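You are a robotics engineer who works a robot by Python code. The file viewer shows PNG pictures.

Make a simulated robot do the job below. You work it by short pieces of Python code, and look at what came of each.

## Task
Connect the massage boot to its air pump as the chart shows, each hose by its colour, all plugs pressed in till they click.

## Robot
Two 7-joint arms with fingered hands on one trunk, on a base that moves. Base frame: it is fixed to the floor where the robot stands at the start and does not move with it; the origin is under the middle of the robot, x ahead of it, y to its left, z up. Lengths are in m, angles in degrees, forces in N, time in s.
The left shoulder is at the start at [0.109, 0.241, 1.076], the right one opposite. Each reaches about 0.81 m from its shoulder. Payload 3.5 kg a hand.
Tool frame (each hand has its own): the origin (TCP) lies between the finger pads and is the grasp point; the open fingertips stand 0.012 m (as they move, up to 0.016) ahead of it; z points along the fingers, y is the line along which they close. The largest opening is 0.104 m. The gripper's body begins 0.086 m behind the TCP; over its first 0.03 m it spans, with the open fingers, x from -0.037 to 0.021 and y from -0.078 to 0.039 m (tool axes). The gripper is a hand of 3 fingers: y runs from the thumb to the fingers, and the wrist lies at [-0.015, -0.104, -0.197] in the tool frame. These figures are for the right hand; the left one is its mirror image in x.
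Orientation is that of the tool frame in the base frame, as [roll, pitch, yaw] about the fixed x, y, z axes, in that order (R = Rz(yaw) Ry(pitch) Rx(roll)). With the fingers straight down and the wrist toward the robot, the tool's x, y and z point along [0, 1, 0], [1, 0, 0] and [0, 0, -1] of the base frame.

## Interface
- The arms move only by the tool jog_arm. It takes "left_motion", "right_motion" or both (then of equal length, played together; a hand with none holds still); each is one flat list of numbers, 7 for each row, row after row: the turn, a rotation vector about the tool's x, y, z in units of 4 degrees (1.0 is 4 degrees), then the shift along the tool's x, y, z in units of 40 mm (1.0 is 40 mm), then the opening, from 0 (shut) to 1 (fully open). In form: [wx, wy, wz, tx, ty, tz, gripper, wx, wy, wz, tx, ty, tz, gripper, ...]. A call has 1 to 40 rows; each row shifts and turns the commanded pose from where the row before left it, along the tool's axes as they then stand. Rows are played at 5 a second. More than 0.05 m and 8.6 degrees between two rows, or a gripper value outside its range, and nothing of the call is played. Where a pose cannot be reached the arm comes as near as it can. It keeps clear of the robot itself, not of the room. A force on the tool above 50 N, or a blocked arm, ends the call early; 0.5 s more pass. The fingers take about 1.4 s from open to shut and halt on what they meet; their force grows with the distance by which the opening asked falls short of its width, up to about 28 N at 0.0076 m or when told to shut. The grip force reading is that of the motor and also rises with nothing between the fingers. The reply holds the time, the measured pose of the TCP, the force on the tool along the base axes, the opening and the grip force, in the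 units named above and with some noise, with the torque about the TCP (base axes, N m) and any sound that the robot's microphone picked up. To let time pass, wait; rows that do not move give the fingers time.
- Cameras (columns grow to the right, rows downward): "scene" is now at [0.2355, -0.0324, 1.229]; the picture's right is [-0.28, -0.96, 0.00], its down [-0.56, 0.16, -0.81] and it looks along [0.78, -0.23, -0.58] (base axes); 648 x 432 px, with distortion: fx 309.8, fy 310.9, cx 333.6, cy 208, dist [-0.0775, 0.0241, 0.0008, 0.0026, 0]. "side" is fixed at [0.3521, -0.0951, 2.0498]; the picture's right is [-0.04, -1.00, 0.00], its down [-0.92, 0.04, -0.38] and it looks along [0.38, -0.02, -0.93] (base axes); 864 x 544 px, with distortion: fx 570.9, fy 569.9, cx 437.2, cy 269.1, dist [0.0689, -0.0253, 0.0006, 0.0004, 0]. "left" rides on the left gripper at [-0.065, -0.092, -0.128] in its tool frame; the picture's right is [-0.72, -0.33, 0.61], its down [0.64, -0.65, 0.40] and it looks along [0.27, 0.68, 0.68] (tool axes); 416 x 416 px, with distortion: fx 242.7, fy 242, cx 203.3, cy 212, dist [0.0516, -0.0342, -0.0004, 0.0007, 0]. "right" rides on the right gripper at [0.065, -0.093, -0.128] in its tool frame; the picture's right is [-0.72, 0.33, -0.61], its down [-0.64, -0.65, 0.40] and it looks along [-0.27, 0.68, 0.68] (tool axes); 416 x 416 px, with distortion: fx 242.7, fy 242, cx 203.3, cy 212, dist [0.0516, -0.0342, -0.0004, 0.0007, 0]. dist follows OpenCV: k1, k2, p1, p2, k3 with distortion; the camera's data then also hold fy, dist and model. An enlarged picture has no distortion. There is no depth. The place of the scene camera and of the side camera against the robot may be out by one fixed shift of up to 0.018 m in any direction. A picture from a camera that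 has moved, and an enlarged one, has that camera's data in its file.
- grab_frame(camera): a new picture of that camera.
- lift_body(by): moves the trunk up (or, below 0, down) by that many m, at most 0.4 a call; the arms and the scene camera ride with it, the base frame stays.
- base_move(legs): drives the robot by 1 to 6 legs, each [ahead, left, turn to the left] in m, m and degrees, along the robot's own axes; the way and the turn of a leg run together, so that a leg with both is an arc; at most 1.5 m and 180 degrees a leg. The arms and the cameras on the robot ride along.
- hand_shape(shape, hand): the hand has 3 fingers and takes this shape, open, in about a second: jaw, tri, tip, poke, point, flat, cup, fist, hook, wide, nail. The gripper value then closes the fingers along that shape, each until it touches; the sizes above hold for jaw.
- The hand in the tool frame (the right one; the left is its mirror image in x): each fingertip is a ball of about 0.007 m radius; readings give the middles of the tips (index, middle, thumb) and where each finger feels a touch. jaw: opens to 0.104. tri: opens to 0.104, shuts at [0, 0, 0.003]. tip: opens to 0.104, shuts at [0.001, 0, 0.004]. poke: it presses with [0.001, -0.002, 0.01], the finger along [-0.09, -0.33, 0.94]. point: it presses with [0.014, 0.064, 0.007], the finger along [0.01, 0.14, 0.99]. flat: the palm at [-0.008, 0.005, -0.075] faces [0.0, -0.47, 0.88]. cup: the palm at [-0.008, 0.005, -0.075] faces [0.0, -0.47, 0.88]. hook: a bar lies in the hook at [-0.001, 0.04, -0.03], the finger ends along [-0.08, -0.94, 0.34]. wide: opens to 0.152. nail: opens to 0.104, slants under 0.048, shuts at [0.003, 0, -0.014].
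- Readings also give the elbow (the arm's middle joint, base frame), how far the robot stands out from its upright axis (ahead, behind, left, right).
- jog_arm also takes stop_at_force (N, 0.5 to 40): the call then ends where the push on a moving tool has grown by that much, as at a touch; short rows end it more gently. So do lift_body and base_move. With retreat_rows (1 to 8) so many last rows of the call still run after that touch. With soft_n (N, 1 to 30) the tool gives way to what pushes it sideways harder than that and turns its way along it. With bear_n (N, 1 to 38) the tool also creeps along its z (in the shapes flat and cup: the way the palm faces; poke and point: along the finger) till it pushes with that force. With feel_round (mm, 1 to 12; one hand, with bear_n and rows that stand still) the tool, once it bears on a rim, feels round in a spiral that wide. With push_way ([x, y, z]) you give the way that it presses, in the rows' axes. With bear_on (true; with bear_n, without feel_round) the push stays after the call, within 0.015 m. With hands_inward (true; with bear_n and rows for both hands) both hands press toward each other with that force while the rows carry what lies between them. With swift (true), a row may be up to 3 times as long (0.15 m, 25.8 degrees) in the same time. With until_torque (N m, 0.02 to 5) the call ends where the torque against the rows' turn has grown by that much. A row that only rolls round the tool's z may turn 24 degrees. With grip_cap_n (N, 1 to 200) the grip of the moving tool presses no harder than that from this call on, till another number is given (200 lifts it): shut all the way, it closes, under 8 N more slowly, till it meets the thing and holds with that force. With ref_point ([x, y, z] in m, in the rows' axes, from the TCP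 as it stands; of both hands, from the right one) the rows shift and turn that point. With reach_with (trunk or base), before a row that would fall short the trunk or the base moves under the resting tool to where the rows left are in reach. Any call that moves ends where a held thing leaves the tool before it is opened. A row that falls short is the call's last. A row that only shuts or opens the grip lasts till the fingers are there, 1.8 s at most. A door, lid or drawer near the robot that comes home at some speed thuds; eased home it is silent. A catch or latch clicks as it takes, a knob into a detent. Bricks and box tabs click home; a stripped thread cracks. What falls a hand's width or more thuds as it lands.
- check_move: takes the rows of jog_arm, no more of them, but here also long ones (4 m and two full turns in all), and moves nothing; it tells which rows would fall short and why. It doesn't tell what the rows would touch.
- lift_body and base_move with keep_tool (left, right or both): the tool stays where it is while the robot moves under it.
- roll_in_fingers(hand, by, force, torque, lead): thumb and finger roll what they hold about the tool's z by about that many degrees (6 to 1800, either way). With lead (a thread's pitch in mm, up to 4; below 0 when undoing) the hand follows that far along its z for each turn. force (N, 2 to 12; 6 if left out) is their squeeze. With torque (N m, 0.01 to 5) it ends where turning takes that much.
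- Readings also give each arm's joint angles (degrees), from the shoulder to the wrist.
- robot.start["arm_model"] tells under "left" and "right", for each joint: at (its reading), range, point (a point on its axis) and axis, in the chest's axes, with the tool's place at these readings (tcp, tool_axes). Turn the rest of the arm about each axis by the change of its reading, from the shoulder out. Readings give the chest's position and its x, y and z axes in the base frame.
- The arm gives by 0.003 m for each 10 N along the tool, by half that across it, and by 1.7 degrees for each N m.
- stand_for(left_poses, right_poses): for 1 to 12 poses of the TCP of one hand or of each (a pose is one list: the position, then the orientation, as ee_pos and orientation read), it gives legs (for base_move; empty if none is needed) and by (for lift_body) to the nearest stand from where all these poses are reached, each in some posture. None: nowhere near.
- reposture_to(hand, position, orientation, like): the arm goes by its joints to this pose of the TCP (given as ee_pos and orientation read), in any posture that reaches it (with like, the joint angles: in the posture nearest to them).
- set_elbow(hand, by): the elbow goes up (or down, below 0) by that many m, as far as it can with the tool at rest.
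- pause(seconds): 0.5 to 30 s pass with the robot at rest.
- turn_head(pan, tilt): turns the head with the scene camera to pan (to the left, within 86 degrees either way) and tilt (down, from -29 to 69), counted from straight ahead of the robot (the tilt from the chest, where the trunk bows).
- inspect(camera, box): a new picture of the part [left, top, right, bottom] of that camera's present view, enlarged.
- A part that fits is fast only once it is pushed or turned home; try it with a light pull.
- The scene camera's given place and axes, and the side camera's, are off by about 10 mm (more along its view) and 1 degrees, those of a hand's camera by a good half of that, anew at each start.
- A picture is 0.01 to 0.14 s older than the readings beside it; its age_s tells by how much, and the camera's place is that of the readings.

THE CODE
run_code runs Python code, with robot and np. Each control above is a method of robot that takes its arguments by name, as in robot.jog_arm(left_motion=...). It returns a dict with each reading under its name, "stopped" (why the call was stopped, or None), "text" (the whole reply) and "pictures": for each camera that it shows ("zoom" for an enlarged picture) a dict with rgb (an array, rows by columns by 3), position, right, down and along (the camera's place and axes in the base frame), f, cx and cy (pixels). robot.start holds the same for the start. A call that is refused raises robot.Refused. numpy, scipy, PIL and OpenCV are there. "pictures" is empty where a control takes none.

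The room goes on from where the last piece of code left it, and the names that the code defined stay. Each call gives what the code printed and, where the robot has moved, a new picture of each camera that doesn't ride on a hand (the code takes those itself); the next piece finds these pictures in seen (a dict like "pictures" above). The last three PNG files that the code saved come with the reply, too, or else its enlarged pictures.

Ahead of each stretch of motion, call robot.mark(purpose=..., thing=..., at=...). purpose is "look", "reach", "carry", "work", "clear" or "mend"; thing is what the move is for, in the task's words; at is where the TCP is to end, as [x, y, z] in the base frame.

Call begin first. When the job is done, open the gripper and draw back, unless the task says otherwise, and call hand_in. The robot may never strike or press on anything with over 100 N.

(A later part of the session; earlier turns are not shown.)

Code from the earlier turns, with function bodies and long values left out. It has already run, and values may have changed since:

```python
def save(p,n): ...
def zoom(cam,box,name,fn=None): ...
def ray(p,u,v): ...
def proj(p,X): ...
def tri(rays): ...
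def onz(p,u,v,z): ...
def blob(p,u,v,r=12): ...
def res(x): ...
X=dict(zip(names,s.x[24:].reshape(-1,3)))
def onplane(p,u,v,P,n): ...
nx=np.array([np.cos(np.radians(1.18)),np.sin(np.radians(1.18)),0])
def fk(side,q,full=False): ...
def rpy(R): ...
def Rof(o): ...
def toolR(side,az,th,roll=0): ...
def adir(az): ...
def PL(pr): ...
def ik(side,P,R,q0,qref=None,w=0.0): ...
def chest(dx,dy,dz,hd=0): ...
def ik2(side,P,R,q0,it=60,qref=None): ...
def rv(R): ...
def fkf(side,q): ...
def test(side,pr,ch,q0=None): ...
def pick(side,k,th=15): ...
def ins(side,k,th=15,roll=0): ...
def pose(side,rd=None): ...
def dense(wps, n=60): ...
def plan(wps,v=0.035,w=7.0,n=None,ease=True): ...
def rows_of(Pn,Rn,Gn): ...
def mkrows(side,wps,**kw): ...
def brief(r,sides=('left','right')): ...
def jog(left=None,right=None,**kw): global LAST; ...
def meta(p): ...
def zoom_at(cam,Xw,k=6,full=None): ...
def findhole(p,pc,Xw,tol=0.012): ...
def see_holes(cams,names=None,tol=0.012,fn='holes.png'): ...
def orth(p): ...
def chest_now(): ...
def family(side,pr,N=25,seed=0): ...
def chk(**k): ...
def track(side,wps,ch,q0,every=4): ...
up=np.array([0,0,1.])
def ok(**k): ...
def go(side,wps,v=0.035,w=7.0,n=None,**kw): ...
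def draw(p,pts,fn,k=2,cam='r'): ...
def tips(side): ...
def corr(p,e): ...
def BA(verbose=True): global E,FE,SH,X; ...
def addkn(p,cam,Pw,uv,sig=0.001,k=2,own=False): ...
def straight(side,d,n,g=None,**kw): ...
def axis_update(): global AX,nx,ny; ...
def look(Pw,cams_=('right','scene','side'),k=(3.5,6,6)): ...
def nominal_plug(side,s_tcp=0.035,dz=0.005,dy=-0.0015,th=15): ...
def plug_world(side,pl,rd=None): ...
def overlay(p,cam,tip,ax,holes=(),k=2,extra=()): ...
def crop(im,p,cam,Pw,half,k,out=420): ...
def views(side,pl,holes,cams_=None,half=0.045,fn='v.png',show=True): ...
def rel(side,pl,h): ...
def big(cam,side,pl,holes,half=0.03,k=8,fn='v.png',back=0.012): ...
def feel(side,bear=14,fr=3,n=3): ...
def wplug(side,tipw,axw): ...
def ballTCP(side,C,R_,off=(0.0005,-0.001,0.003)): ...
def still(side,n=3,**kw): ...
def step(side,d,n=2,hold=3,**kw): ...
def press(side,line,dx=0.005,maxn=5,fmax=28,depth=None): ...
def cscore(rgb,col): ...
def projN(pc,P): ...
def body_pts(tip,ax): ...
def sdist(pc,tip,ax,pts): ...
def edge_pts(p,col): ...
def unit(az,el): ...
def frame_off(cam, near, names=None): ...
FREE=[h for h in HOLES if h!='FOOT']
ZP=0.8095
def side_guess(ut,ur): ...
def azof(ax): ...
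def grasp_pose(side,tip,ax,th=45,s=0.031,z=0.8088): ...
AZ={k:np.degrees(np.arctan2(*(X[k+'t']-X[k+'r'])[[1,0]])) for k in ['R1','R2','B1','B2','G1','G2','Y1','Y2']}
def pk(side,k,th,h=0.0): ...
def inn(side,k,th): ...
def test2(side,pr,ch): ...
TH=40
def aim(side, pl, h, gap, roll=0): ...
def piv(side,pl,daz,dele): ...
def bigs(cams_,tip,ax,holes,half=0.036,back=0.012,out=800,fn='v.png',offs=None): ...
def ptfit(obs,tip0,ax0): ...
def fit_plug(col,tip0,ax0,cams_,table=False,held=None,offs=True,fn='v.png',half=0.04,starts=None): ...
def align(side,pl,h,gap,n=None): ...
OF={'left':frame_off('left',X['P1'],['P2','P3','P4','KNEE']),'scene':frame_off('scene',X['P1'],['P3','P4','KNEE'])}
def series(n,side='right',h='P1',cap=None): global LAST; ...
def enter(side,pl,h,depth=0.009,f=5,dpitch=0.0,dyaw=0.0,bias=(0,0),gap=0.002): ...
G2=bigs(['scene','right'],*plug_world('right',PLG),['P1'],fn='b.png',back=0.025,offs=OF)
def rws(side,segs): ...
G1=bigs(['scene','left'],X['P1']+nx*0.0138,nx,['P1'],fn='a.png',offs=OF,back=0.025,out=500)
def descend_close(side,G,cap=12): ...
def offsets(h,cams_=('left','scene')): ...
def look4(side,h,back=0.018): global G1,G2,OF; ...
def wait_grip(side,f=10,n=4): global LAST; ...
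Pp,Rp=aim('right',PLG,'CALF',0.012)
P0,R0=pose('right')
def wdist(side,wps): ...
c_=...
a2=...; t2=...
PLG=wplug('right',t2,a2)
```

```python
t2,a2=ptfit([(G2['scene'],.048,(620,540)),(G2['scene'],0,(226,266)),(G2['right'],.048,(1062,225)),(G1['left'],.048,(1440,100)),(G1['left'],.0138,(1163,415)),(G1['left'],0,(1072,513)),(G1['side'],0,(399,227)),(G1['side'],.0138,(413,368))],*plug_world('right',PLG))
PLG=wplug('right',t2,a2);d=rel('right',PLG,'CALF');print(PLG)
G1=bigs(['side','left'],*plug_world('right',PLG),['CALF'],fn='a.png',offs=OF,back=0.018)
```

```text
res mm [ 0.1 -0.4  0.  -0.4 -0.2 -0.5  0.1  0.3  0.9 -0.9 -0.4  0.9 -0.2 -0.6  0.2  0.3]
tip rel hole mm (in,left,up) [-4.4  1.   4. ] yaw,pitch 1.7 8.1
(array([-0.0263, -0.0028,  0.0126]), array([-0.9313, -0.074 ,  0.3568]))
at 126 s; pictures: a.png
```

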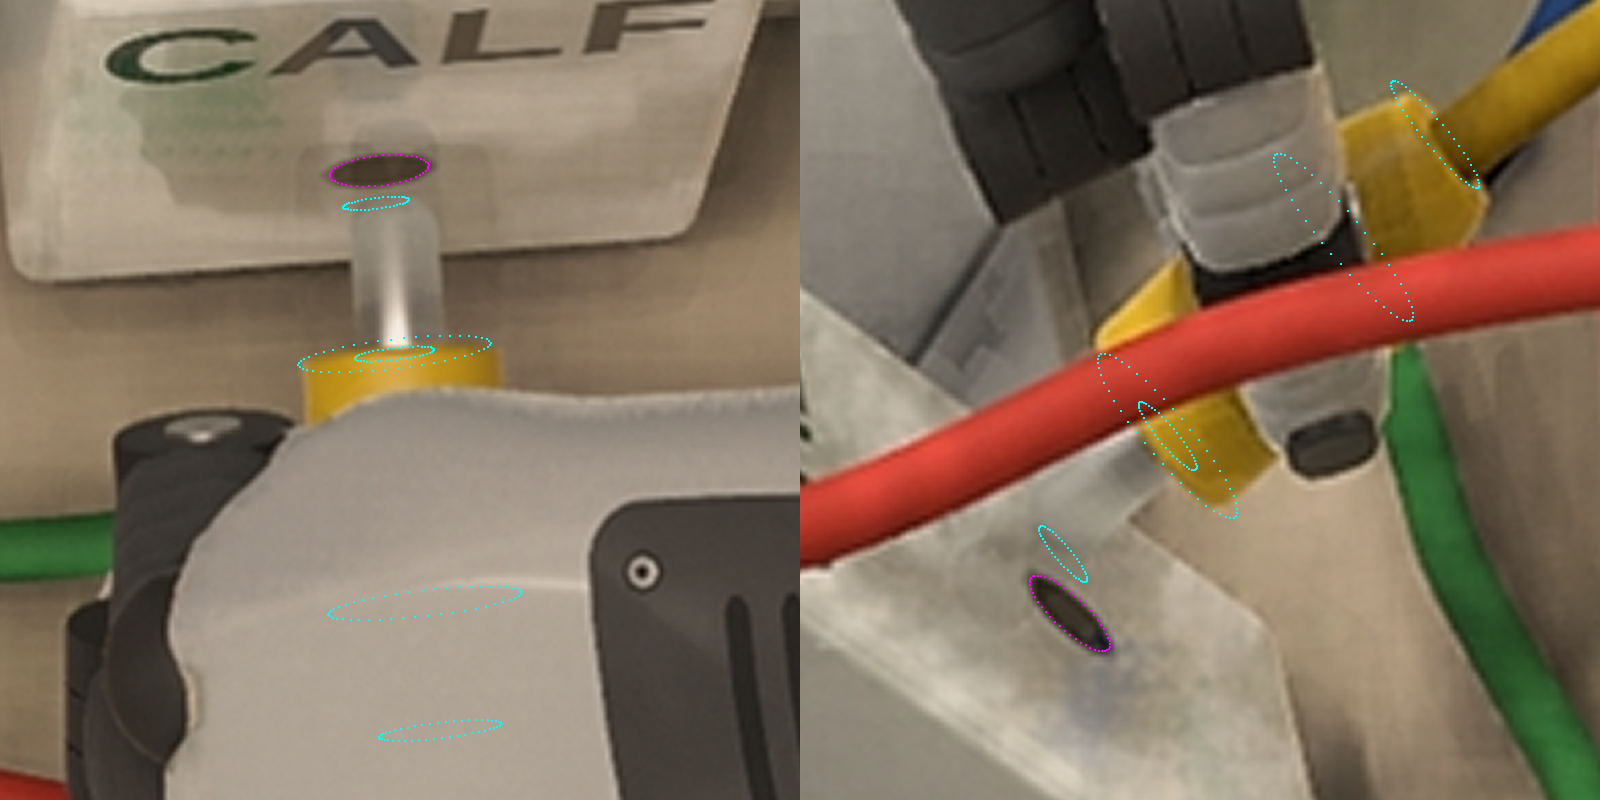

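```python
G1=bigs(['side','left'],*plug_world('right',PLG),['CALF'],fn='a.png',offs=OF,back=0.018)
G2=bigs(['scene','right'],*plug_world('right',PLG),['CALF'],fn='b.png',offs=OF,back=0.025)
```

```text
at 130 s; pictures: a.png, b.png
```

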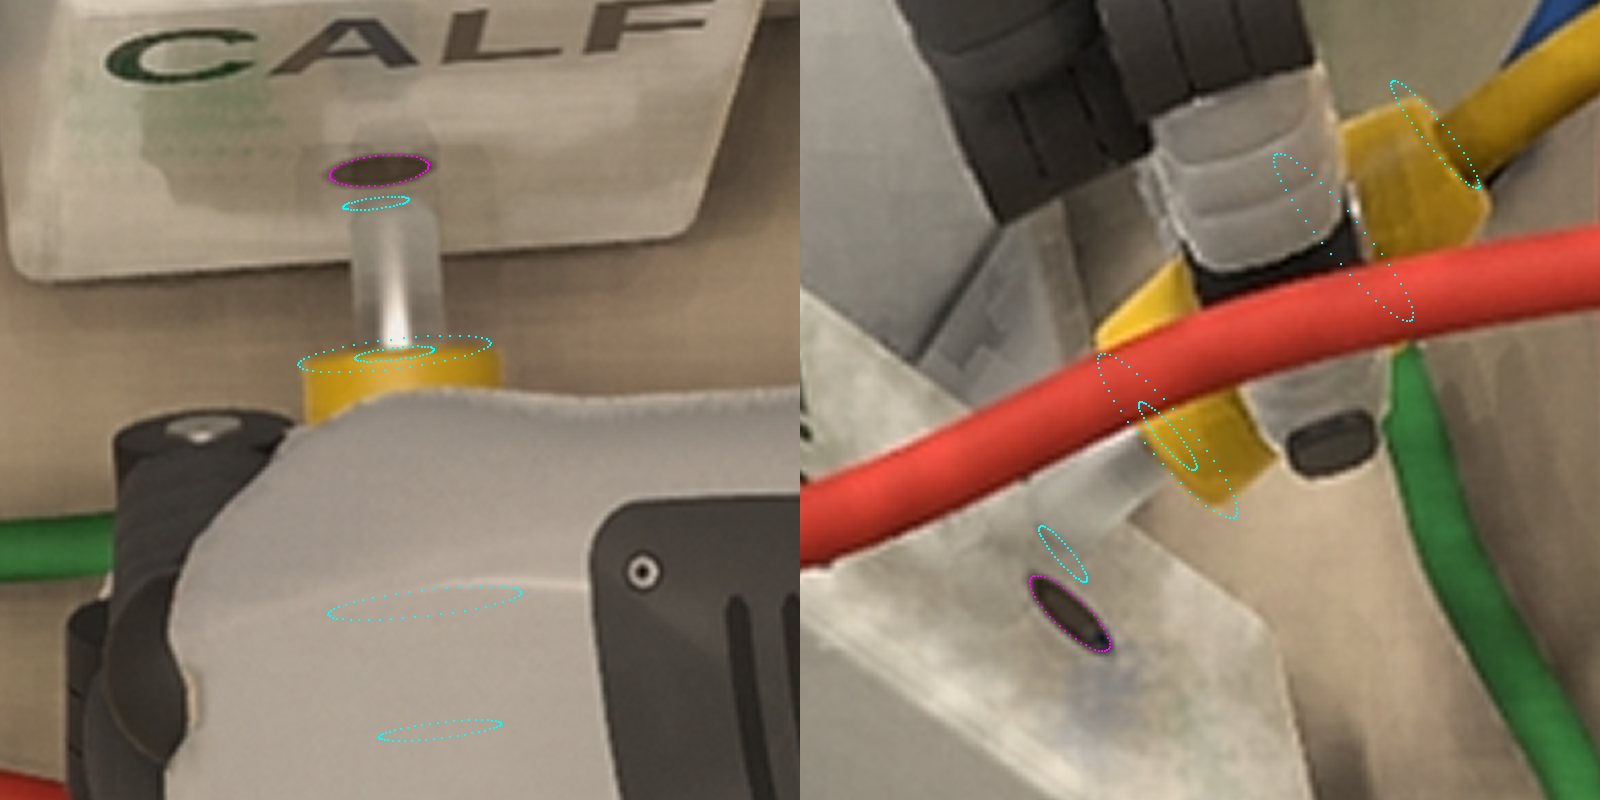

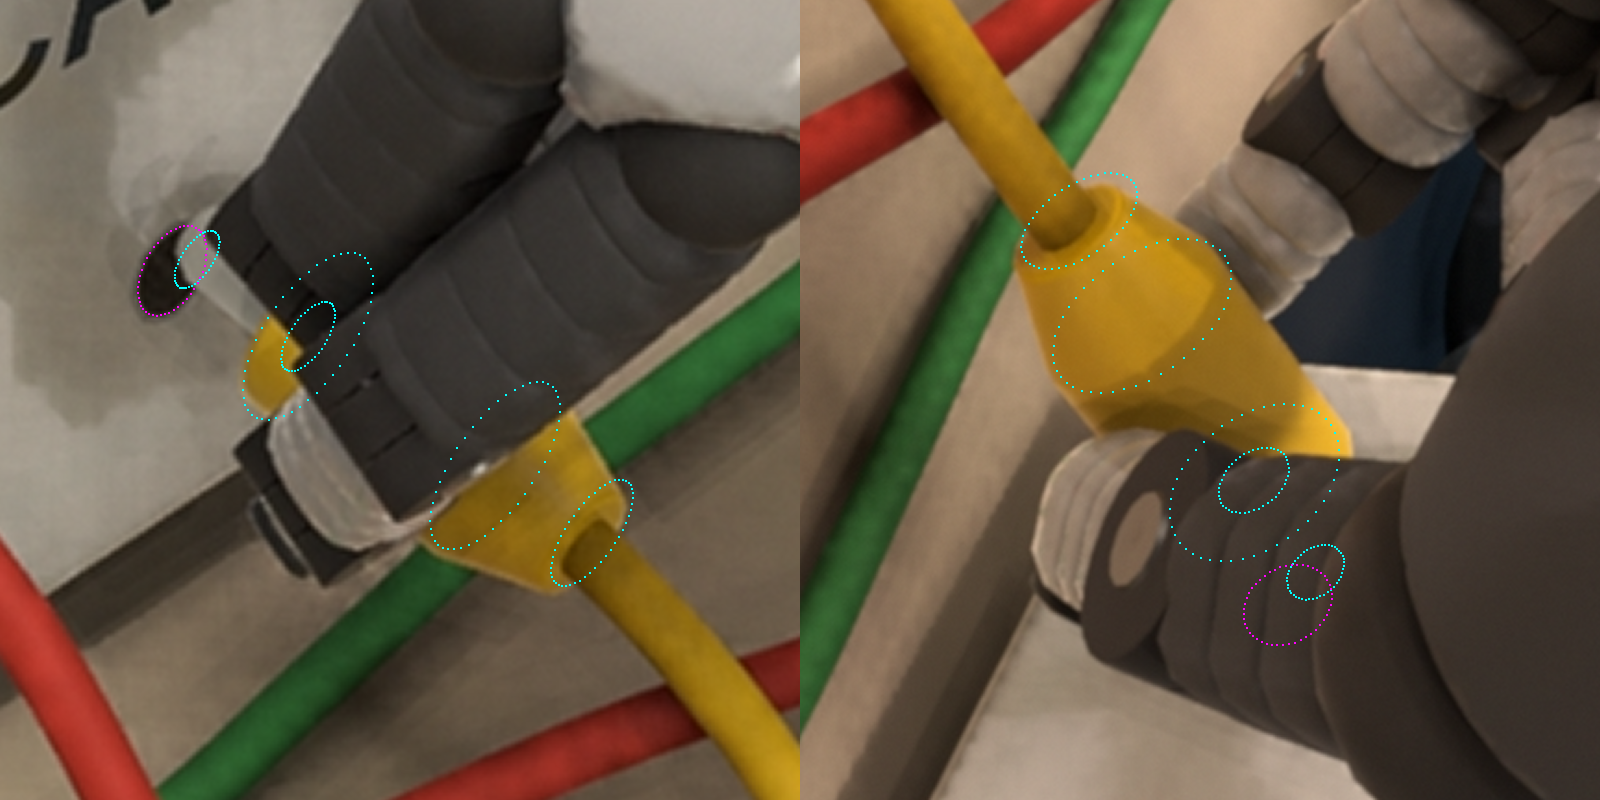

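```python
t2,a2=ptfit([(G2['scene'],.048,(588,545)),(G2['scene'],0,(197,250)),(G2['right'],.048,(1072,227)),(G1['left'],.048,(1450,150)),(G1['left'],.0138,(1158,420)),(G1['left'],0,(1058,518)),(G1['side'],0,(393,204)),(G1['side'],.0138,(403,356))],*plug_world('right',PLG))
PLG=wplug('right',t2,a2);d=rel('right',PLG,'CALF');print(PLG)
Pt,e_=tri([ray(G1['side'],393,204),ray(G1['left'],1058,518),ray(G2['scene'],197,250)]);dd=Pt-X['CALF'];print(np.array([dd@nx,dd@ny,dd[2]])*1000,e_)
```

```text
res mm [ 0.3  0.1  1.  -0.8 -0.5 -0.8 -0.1 -0.5  0.3  0.2 -0.8  1.2 -0.4 -0.1 -0.  -0.1]
tip rel hole mm (in,left,up) [-5.   0.1  5.9] yaw,pitch 0.4 12.0
(array([-0.0266, -0.0036,  0.0106]), array([-0.9522, -0.0941,  0.2905]))
[-5.3684  0.3317  5.7237] [0.0007, 0.001, 0.0012]
at 130 s; pictures: none, as the robot has not moved
```

```python
r=jog(right=rws('right',[(nx*0.002-up*0.0058+ny*0.0002,3),(nx*0.007,5)]),stop_at_force=3)
d=rel('right',PLG,'CALF')
G1=bigs(['side','left'],*plug_world('right',PLG),['CALF'],fn='a.png',offs=OF,back=0.018)
G2=bigs(['scene','right'],*plug_world('right',PLG),['CALF'],fn='b.png',offs=OF,back=0.025)
```

```text
t 134.4 stopped: None
  right [0.7121, -0.2293, 0.839] [179.2, 29.2, -173.2] F [-2.4, -0.4, 1.5] T [0.01, -0.01, -0.01] w 0.0153 gf 7.0
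    q [137.3, 93.9, -132.2, 89.4, 132.9, -61.0, -116.6] el [0.3685, -0.3463, 1.0635] tips [[-0.0002, 0.0154, 0.0036], [-0.0095, -0.0028, -0.0588], [0.0009, -0.0127, 0.0029]]
  >> right_touch: [[0.0006, 0.0105, 0.0029], -, [0.0001, -0.0066, 0.0029]]
  >> right joints allow a turn about the tool's z of: [70.0, -120.0]
tip rel hole mm (in,left,up) [ 1.2 -1.1 -0.3] yaw,pitch 0.3 12.0
at 135 s; pictures: scene, side, a.png, b.png
```

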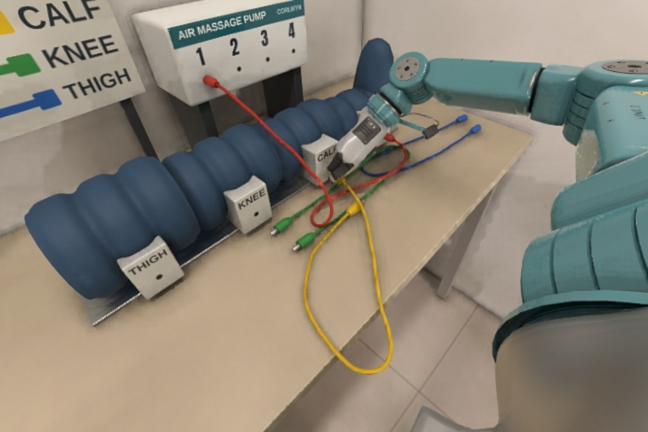

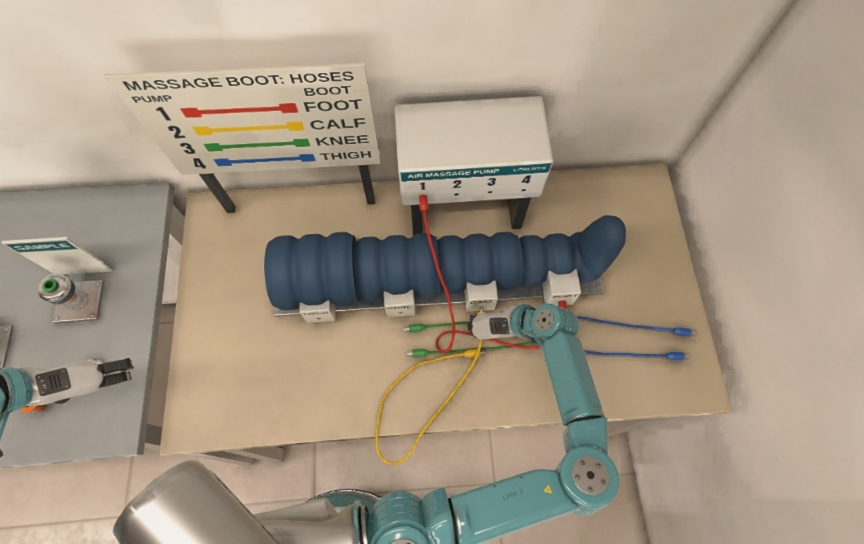

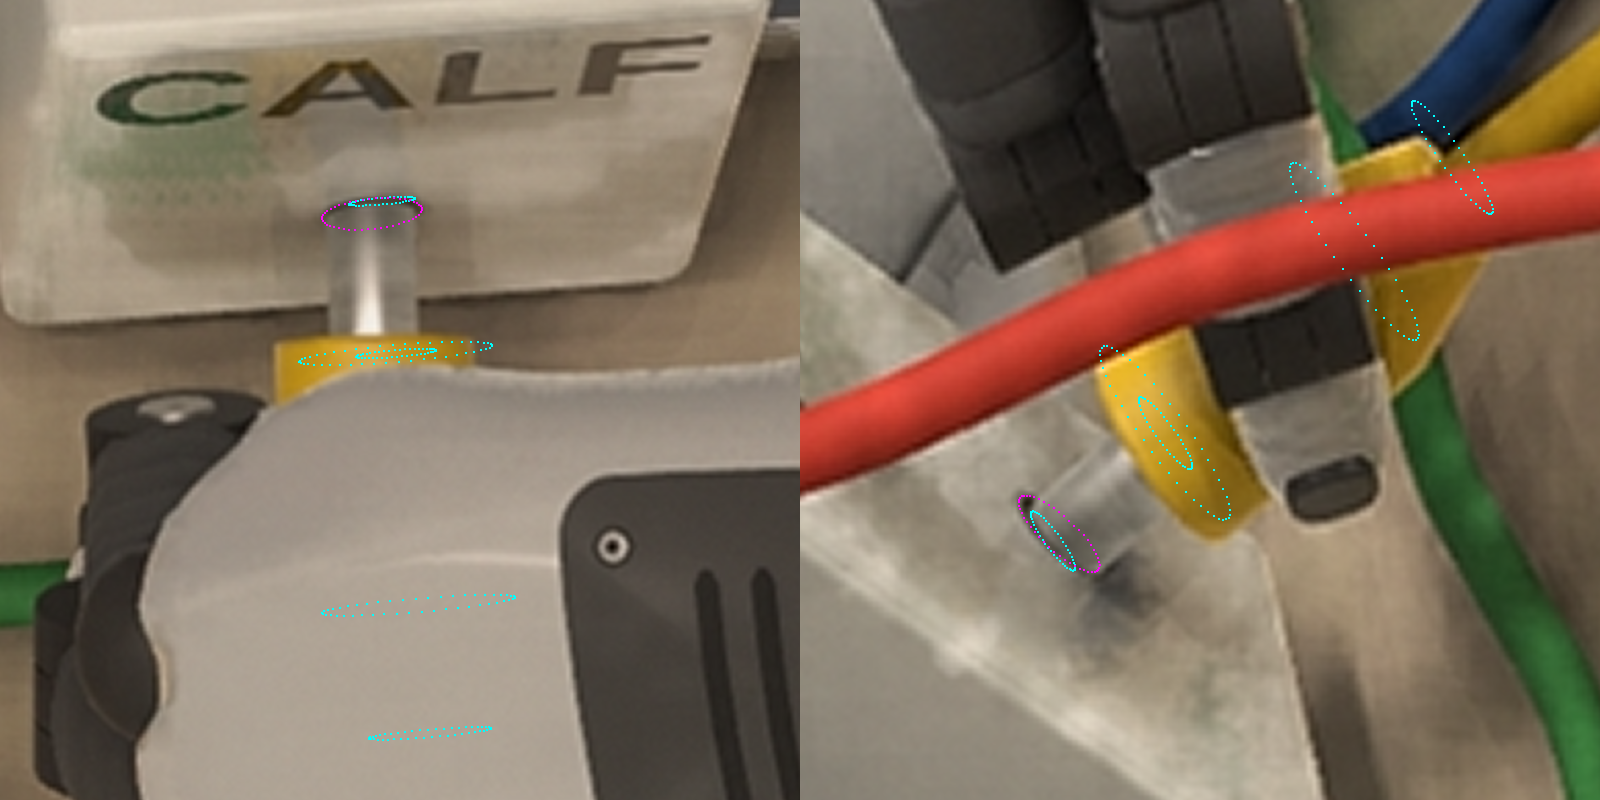

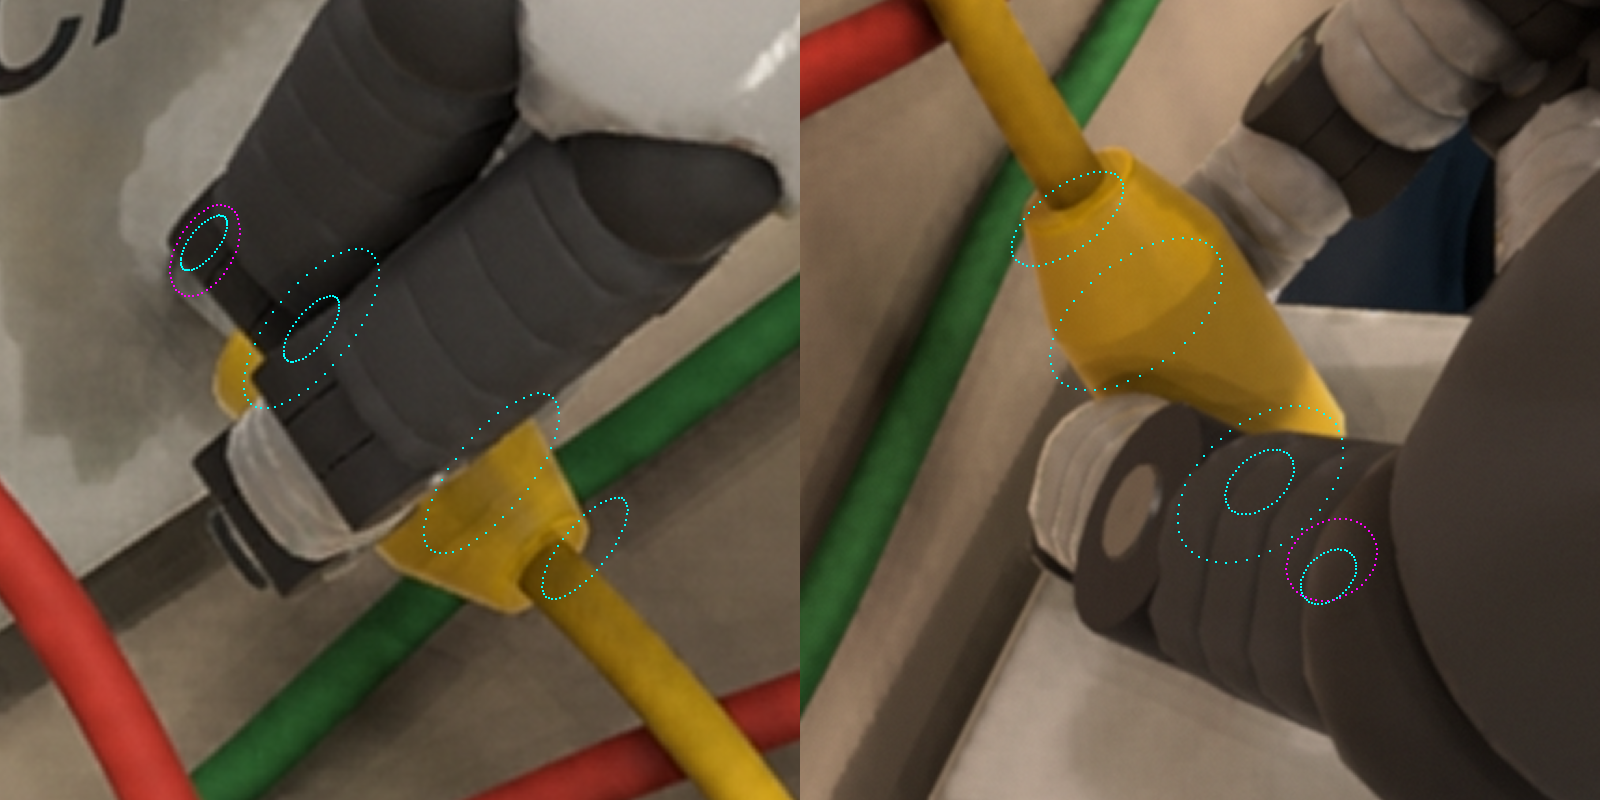

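```python
r=jog(right=rws('right',[(nx*0.001+up*0.0066-ny*0.0022,4),(nx*0.004,3)]),stop_at_force=4)
G1=bigs(['side','left'],X['CALF']+nx*0.005,nx,['CALF'],fn='a.png',offs=OF,back=0.018)
G2=bigs(['scene','right'],X['CALF']+nx*0.005,nx,['CALF'],fn='b.png',offs=OF,back=0.025)
```

```text
t 136.3 stopped: stopped in row 6 (right hand): the force on the tool changed by as much as was asked; the commanded pose now lies on the row's line, as far along as the tool got
  right [0.7148, -0.2303, 0.8442] [179.2, 29.0, -173.0] F [-1.6, 0.5, -2.5] T [-0.03, 0.05, -0.01] w 0.0134 gf 14.2
    q [137.3, 93.7, -131.2, 88.9, 132.6, -62.2, -115.9] el [0.3712, -0.346, 1.066] tips [[0.0002, 0.0132, 0.0037], [-0.0095, -0.0028, -0.0588], [-0.0001, -0.0125, 0.003]]
  >> right_touch: [[0.0009, 0.0089, 0.0032], -, [0.0001, -0.0079, 0.0026]]
  >> right joints allow a turn about the tool's z of: [70.0, -110.0]
  >> stopped in row 6 (right hand): the force on the tool changed by as much as was asked; the commanded pose now lies on the row's line, as far along as the tool got
at 136 s; pictures: scene, side, a.png, b.png
```

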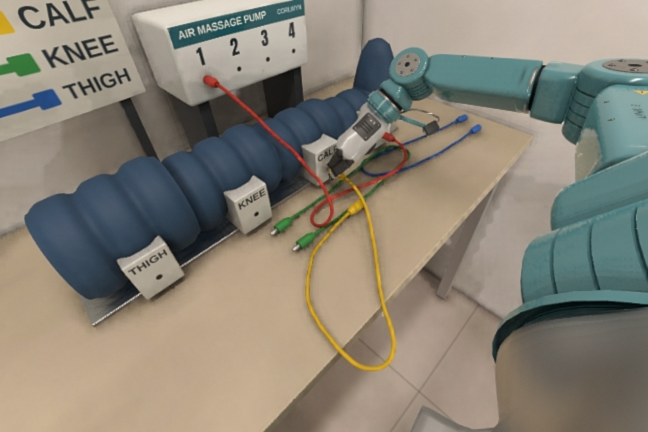

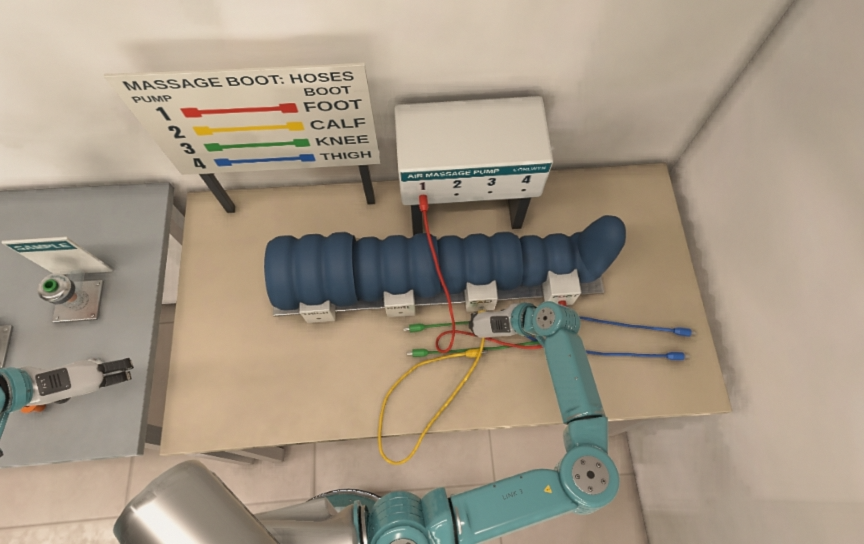

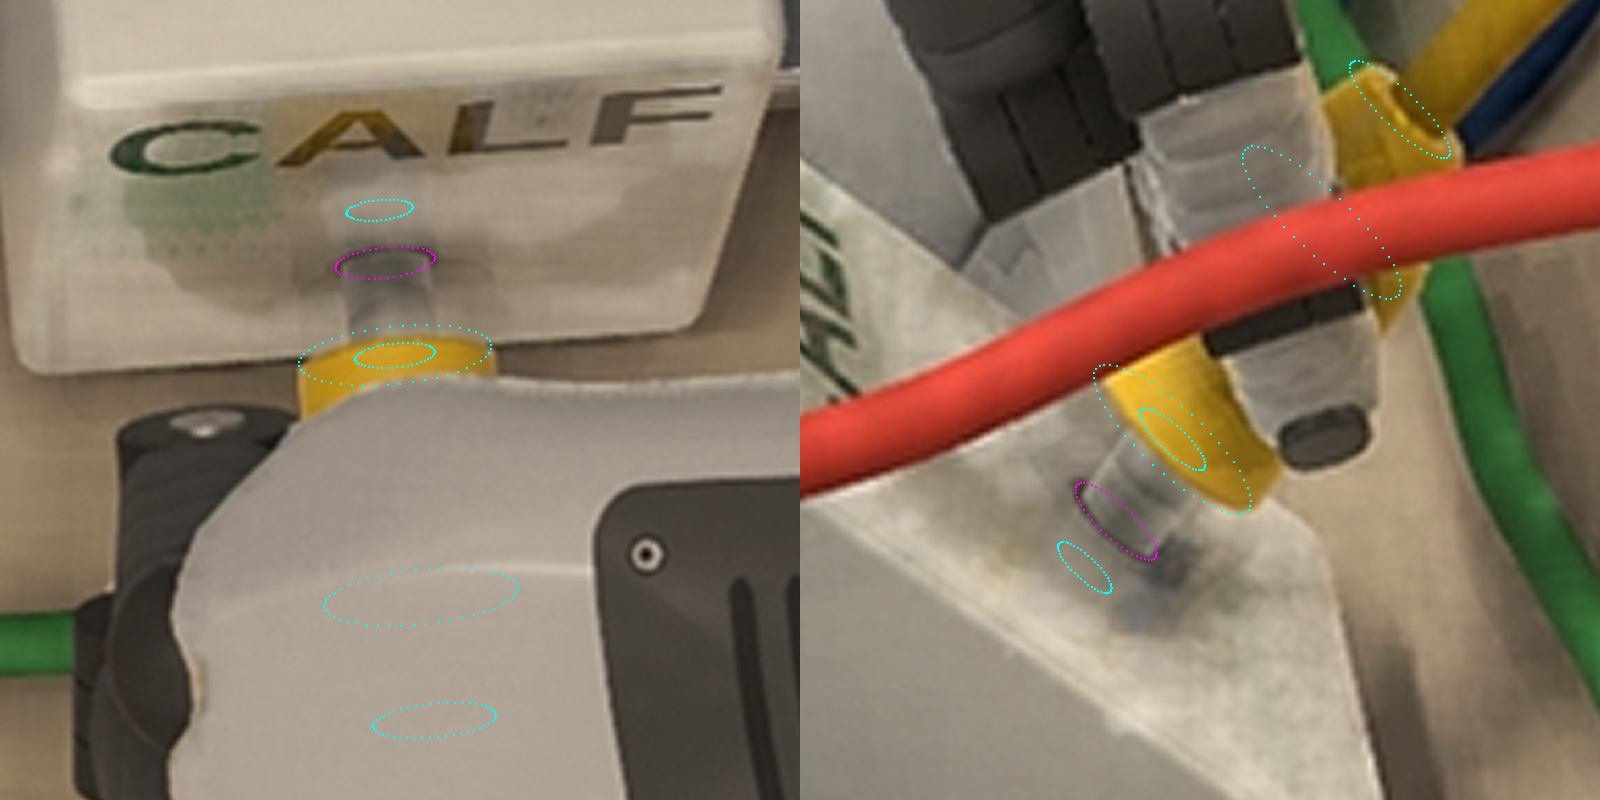

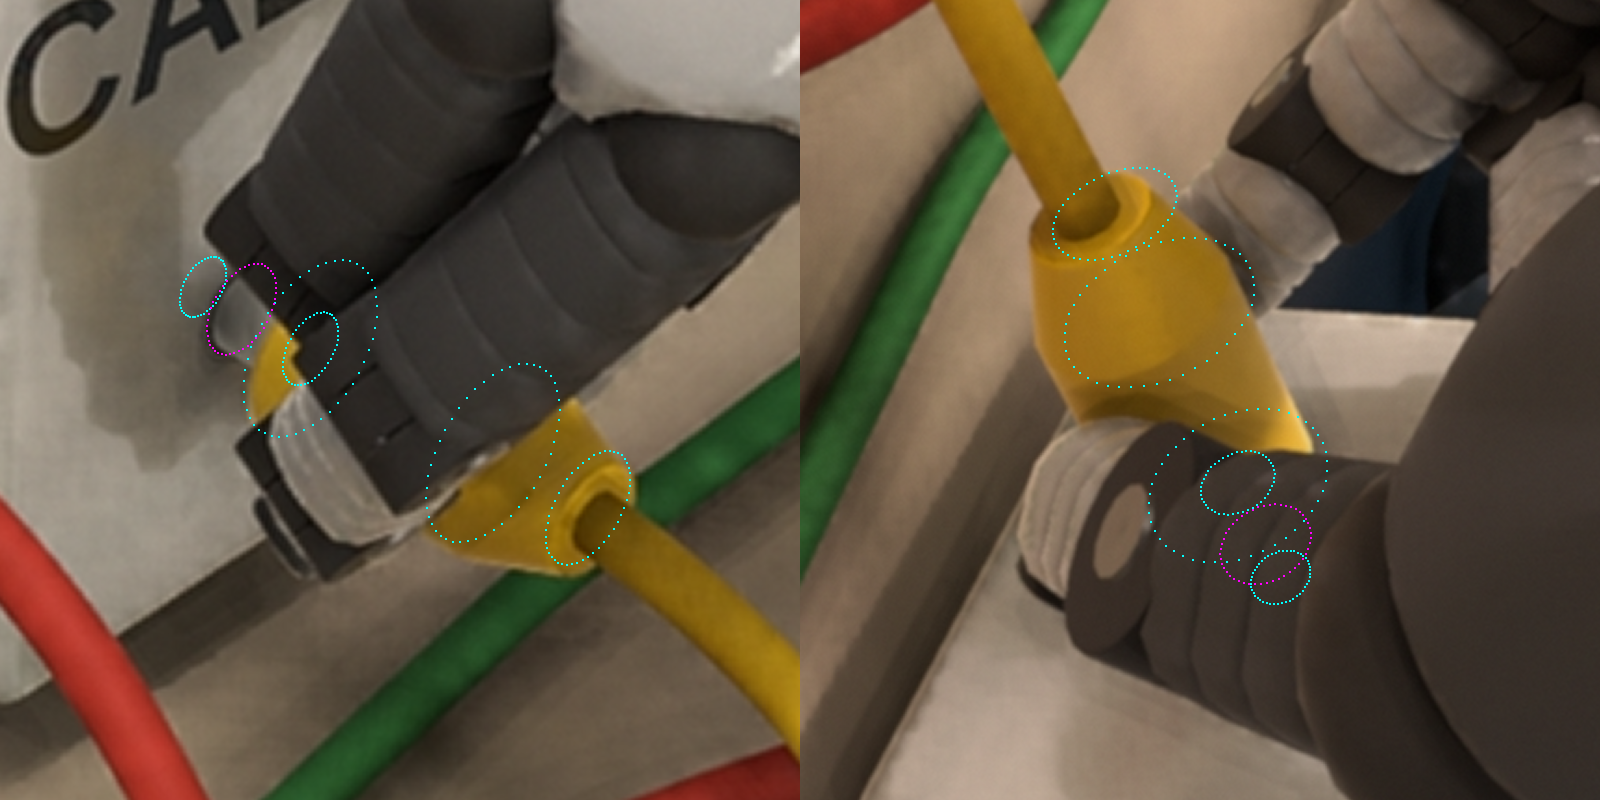

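```python
def home(side,dist,lat=0.0,vert=0.0,cap=24,f=17):
    n=int(np.ceil(dist/0.0018))
    return jog(**{side:rws(side,[(nx*0.002+up*vert,2),(nx*(dist-0.002)+ny*lat,n-1),(nx*0,2)])},grip_cap_n=cap,stop_at_force=f)
r=home('right',0.018,lat=-0.001)
G1=bigs(['scene','left'],X['CALF']+nx*0.0138,nx,['CALF'],fn='a.png',offs=OF,back=0.025,out=600)
```

```text
t 139.1 stopped: None
  right [0.7258, -0.2317, 0.8453] [179.0, 28.5, -173.0] F [-13.8, 3.0, -2.2] T [0.05, 0.08, 0.04] w 0.0134 gf 24.4
    q [135.9, 89.8, -132.2, 85.0, 136.6, -62.0, -118.3] el [0.3861, -0.3404, 1.0725] tips [[-0.0003, 0.0145, 0.0042], [-0.0095, -0.0028, -0.0588], [0.0011, -0.0102, 0.002]]
  >> left_mean force: [0.0, 0.23, -0.02]
  >> right_mean force: [-13.53, 3.3, -1.82]
  >> right_touch: [[0.0012, 0.0105, 0.0027], -, [0.001, -0.0068, 0.0034]]
  >> right joints allow a turn about the tool's z of: [70.0, -110.0]
  >> heard: snap
at 139 s; pictures: scene, side, a.png
```

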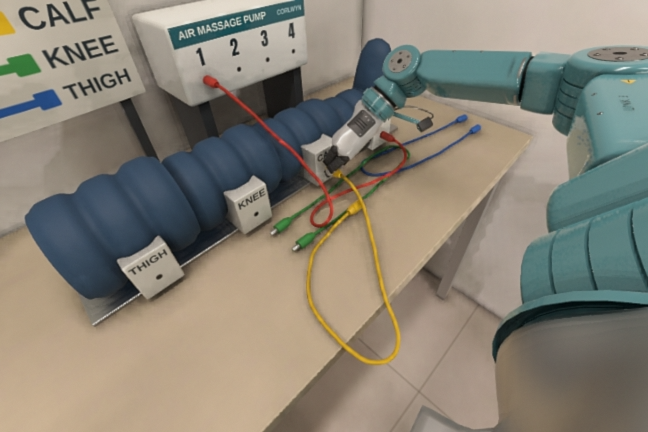

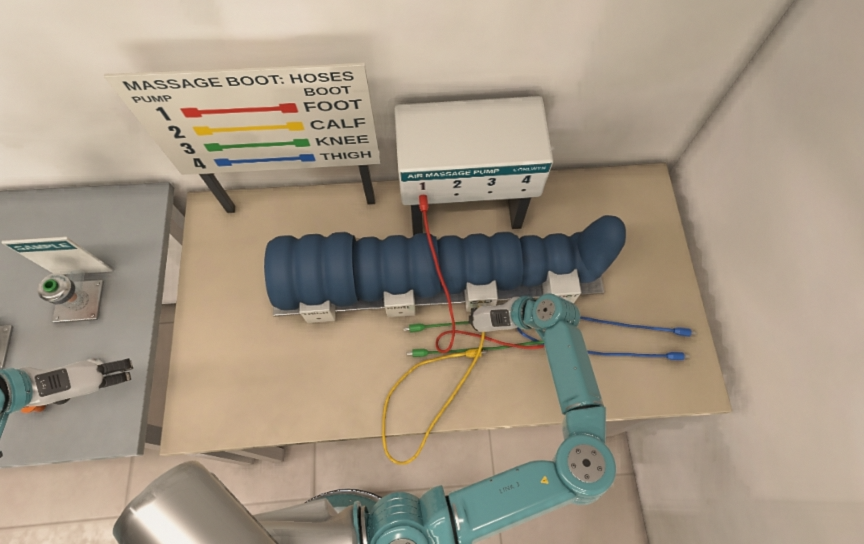

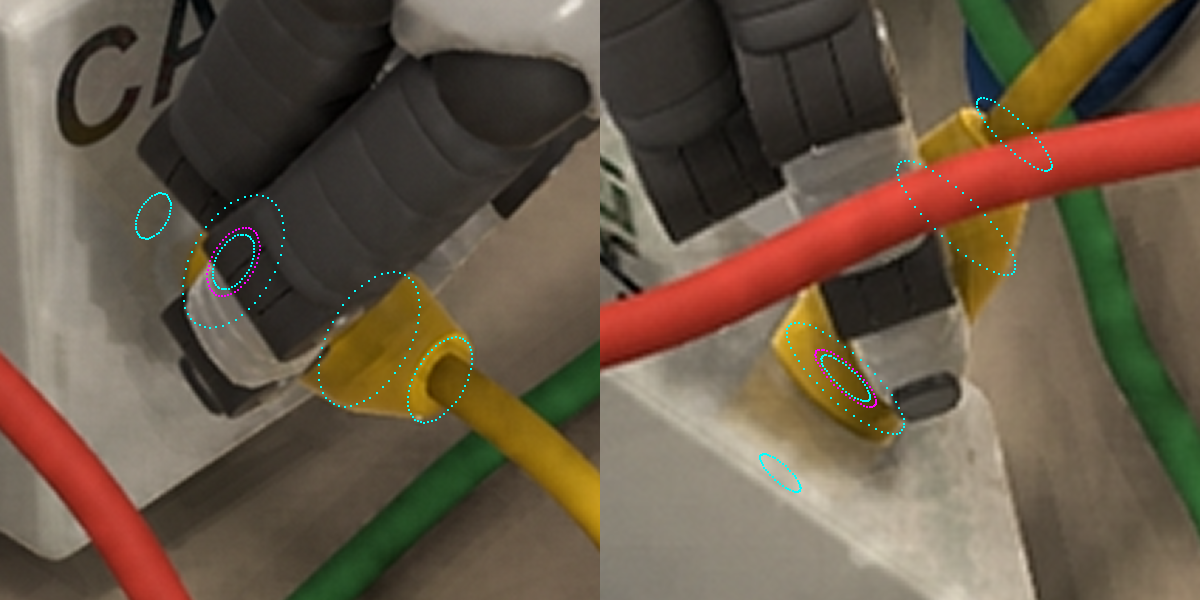

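```python
r=step('right',-nx*0.0095+ny*0.0015,n=3,hold=2)
FREE.remove('CALF')
p=zoom('side',[390,295,540,390],'x','a.png');p2=zoom('scene',[270,160,400,260],'x2','b.png')
t0,a0=side_guess((486,353),(464,355))
tY1,aY1=fit_plug('Y',t0,a0,['side','scene','left'],table=True,fn='c.png')
```

```text
t 140.2 stopped: None
  right [0.7258, -0.2294, 0.8444] [179.2, 29.1, -173.3] F [2.7, -0.8, -2.4] T [0.05, 0.03, -0.06] w 0.013 gf 23.6
    q [136.1, 91.5, -131.3, 86.9, 134.8, -61.4, -117.1] el [0.3801, -0.3451, 1.0711] tips [[0.0005, 0.0142, 0.0046], [-0.0095, -0.0028, -0.0588], [-0.0001, -0.0113, 0.0019]]
  >> left_mean force: [0.24, -0.13, 0.31]
  >> right_mean force: [2.49, -0.71, -3.27]
  >> right_touch: [[0.0014, 0.0105, 0.0028], -, [-0.0013, -0.0075, 0.0028]]
  >> right joints allow a turn about the tool's z of: [70.0, -110.0]
scene frame offset mm [0.2 0.1] n 5 spread [0.1 0. ]
left frame offset mm [ 0.  -0.5] n 5 spread [0.4 0.2]
  side inliers 237 / 653 extra offset mm [-0. -0.]
  scene inliers 248 / 607 extra offset mm [-0. -0.]
  left inliers 122 / 342 extra offset mm [-0.2 -0.5]
tip [ 0.646  -0.2356  0.8095] az -87.6 el 0.0 sd mm [0.1 0.1 4. ] deg [ 0.2 10. ]
at 140 s; pictures: scene, side, a.png, b.png, c.png
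```

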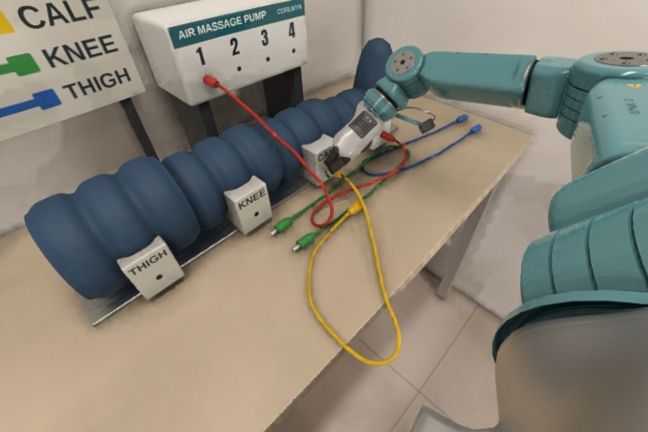

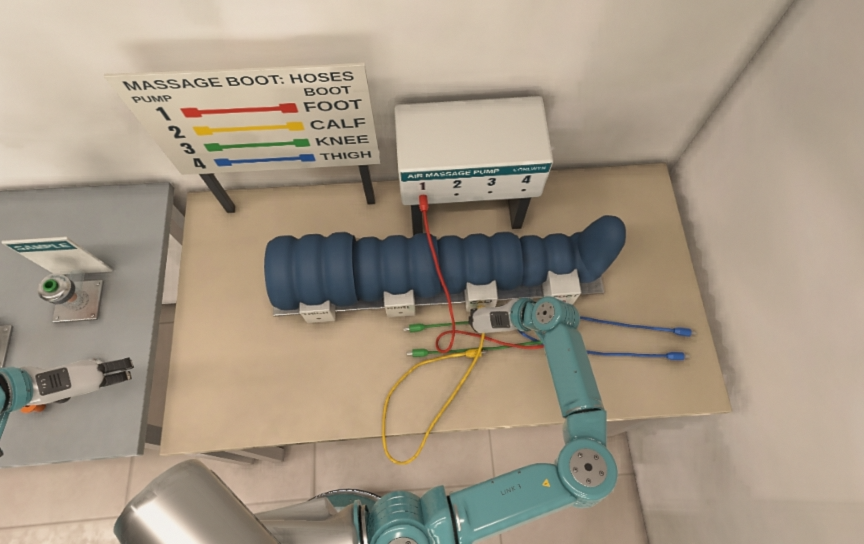

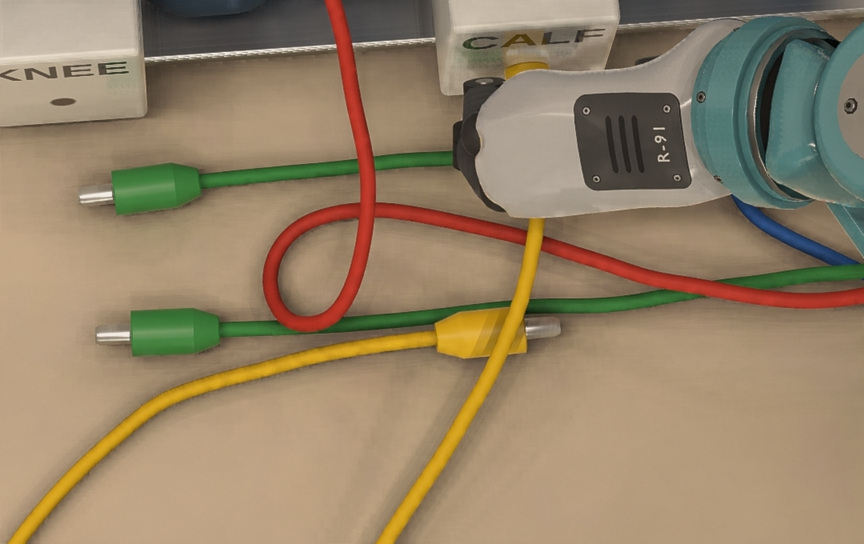

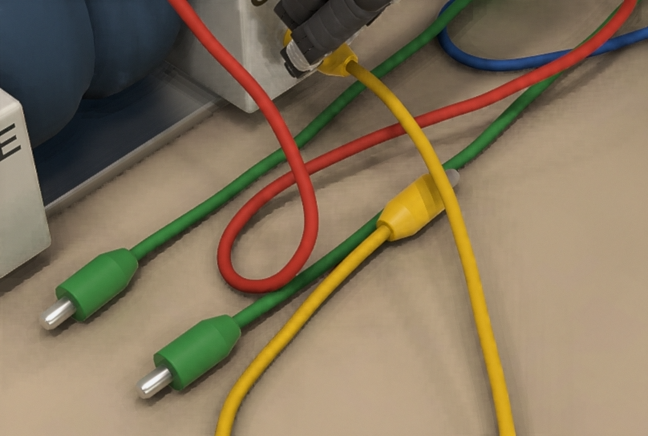

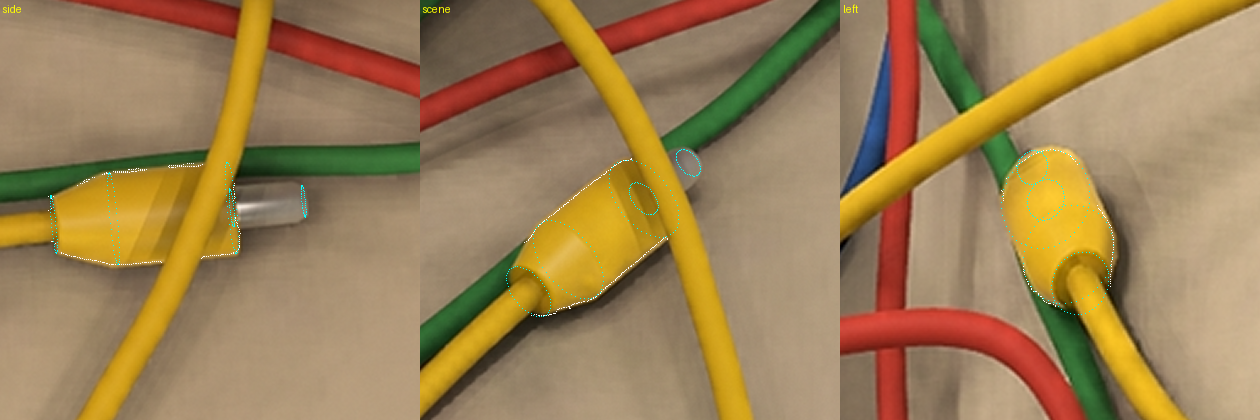

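```python
t0,a0=side_guess((404,353),(428,353));tG2,aG2=fit_plug('G',t0,a0,['side','scene','left'],table=True,fn='a.png')
t0,a0=side_guess((402,329),(424,326));tG1,aG1=fit_plug('G',t0,a0,['side','scene','left'],table=True,fn='b.png')
tB1,aB1=fit_plug('B',X['B1t']*[1,1,0]+up*ZP,adir(AZ['B1']),['side','scene'],table=True,fn=None)
tB2,aB2=fit_plug('B',X['B2t']*[1,1,0]+up*ZP,adir(AZ['B2']),['side','scene'],table=True,fn='c.png')
def pk2(side,t,a_,th,h=0.02,dx=0):
    G_,R_=grasp_pose(side,t,a_,th);return G_+up*h+[dx,0,0],R_
jobs=[('Y1','right',pk2('right',tY1,aY1,40,dx=-0.015)),('P2','right',inn('right','P2',33)),('G1','left',pk2('left',tG1,aG1,22)),('KNEE','left',inn('left','KNEE',18)),('G2','left',pk2('left',tG2,aG2,38)),('P3','left',inn('left','P3',32)),('B2','right',pk2('right',tB2,aB2,40)),('P4','right',inn('right','P4',33)),('B1','right',pk2('right',tB1,aB1,40)),('THIGH','right',inn('right','THIGH',33))]
print([j[0] for j in jobs])
for dx,dy,hd in [(0.19,-0.12,-5),(0.2,-0.1,-5),(0.21,-0.12,-3),(0.2,-0.15,0),(0.2,-0.05,-10),(0.22,-0.08,-8),(0.18,-0.03,0),(0.18,0.02,0),(0.2,-0.1,-15),(0.22,0.0,-15)]:
    print(dx,dy,hd,[test2(sd_,pr,chest(dx,dy,0,hd))[3] for _,sd_,pr in jobs])
```

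```text
scene frame offset mm [0.2 0.1] n 5 spread [0.1 0. ]
left frame offset mm [ 0.2 -0.4] n 5 spread [0.4 0.2]
  side inliers 270 / 288 extra offset mm [-0.1 -0. ]
  scene inliers 351 / 453 extra offset mm [ 0.3 -0.5]
  left inliers 172 / 300 extra offset mm [-0.  -0.6]
tip [ 0.6515 -0.057   0.8095] az 89.9 el -0.0 sd mm [0.1 0.1 4. ] deg [ 0.1 10. ]
scene frame offset mm [0.3 0.1] n 5 spread [0.1 0. ]
left frame offset mm [ 0.2 -0.4] n 5 spread [0.4 0.2]
  side inliers 278 / 309 extra offset mm [-0.1 -0. ]
  scene inliers 335 / 452 extra offset mm [ 0.2 -0.6]
  left inliers 155 / 267 extra offset mm [-0.3 -0.6]
tip [ 0.7067 -0.052   0.8095] az 95.0 el 0.0 sd mm [0.1 0.1 4. ] deg [ 0.1 10. ]
scene frame offset mm [0.2 0.1] n 5 spread [0.1 0. ]
  side inliers 289 / 344 extra offset mm [-0.  0.]
  scene inliers 175 / 272 extra offset mm [ 0.  -0.2]
tip [ 0.6661 -0.7014  0.8095] az -100.6 el 0.0 sd mm [0.1 0.1 4. ] deg [ 0.2 10. ]
scene frame offset mm [0.2 0.1] n 5 spread [0.1 0. ]
  side inliers 285 / 339 extra offset mm [-0.  0.]
  scene inliers 222 / 281 extra offset mm [-0.1 -0.2]
tip [ 0.6156 -0.675   0.8095] az -93.9 el 0.0 sd mm [0.1 0.1 4. ] deg [ 0.2 10. ]
['Y1', 'P2', 'G1', 'KNEE', 'G2', 'P3', 'B2', 'P4', 'B1', 'THIGH']
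0.19 -0.12 -5 [12, 15, 23, 28, 15, 0, 15, 16, 31, -9]
0.2 -0.1 -5 [14, 24, 23, 27, 12, -1, 15, 21, 31, 4]
0.21 -0.12 -3 [12, 32, 23, 26, 12, 10, 10, 32, 25, 3]
0.2 -0.15 0 [11, 32, 23, 30, 14, -2, 7, 35, 22, 1]
0.2 -0.05 -10 [19, 10, 22, 25, 9, -9, 26, -15, 42, 7]
0.22 -0.08 -8 [14, 29, 22, 20, 10, 19, 16, 24, 32, 5]
0.18 -0.03 0 [16, 27, 10, 43, -1, -122, 27, 9, 43, 25]
0.18 0.02 0 [10, 24, 1, 40, -69, -105, 37, -16, 53, 34]
0.2 -0.1 -15 [8, -23, 20, 17, 18, 33, 23, -24, 39, -111]
0.22 0.0 -15 [19, 7, 20, 20, 6, 7, 34, -24, 50, 11]
at 140 s; pictures: a.png, b.png, c.png
```

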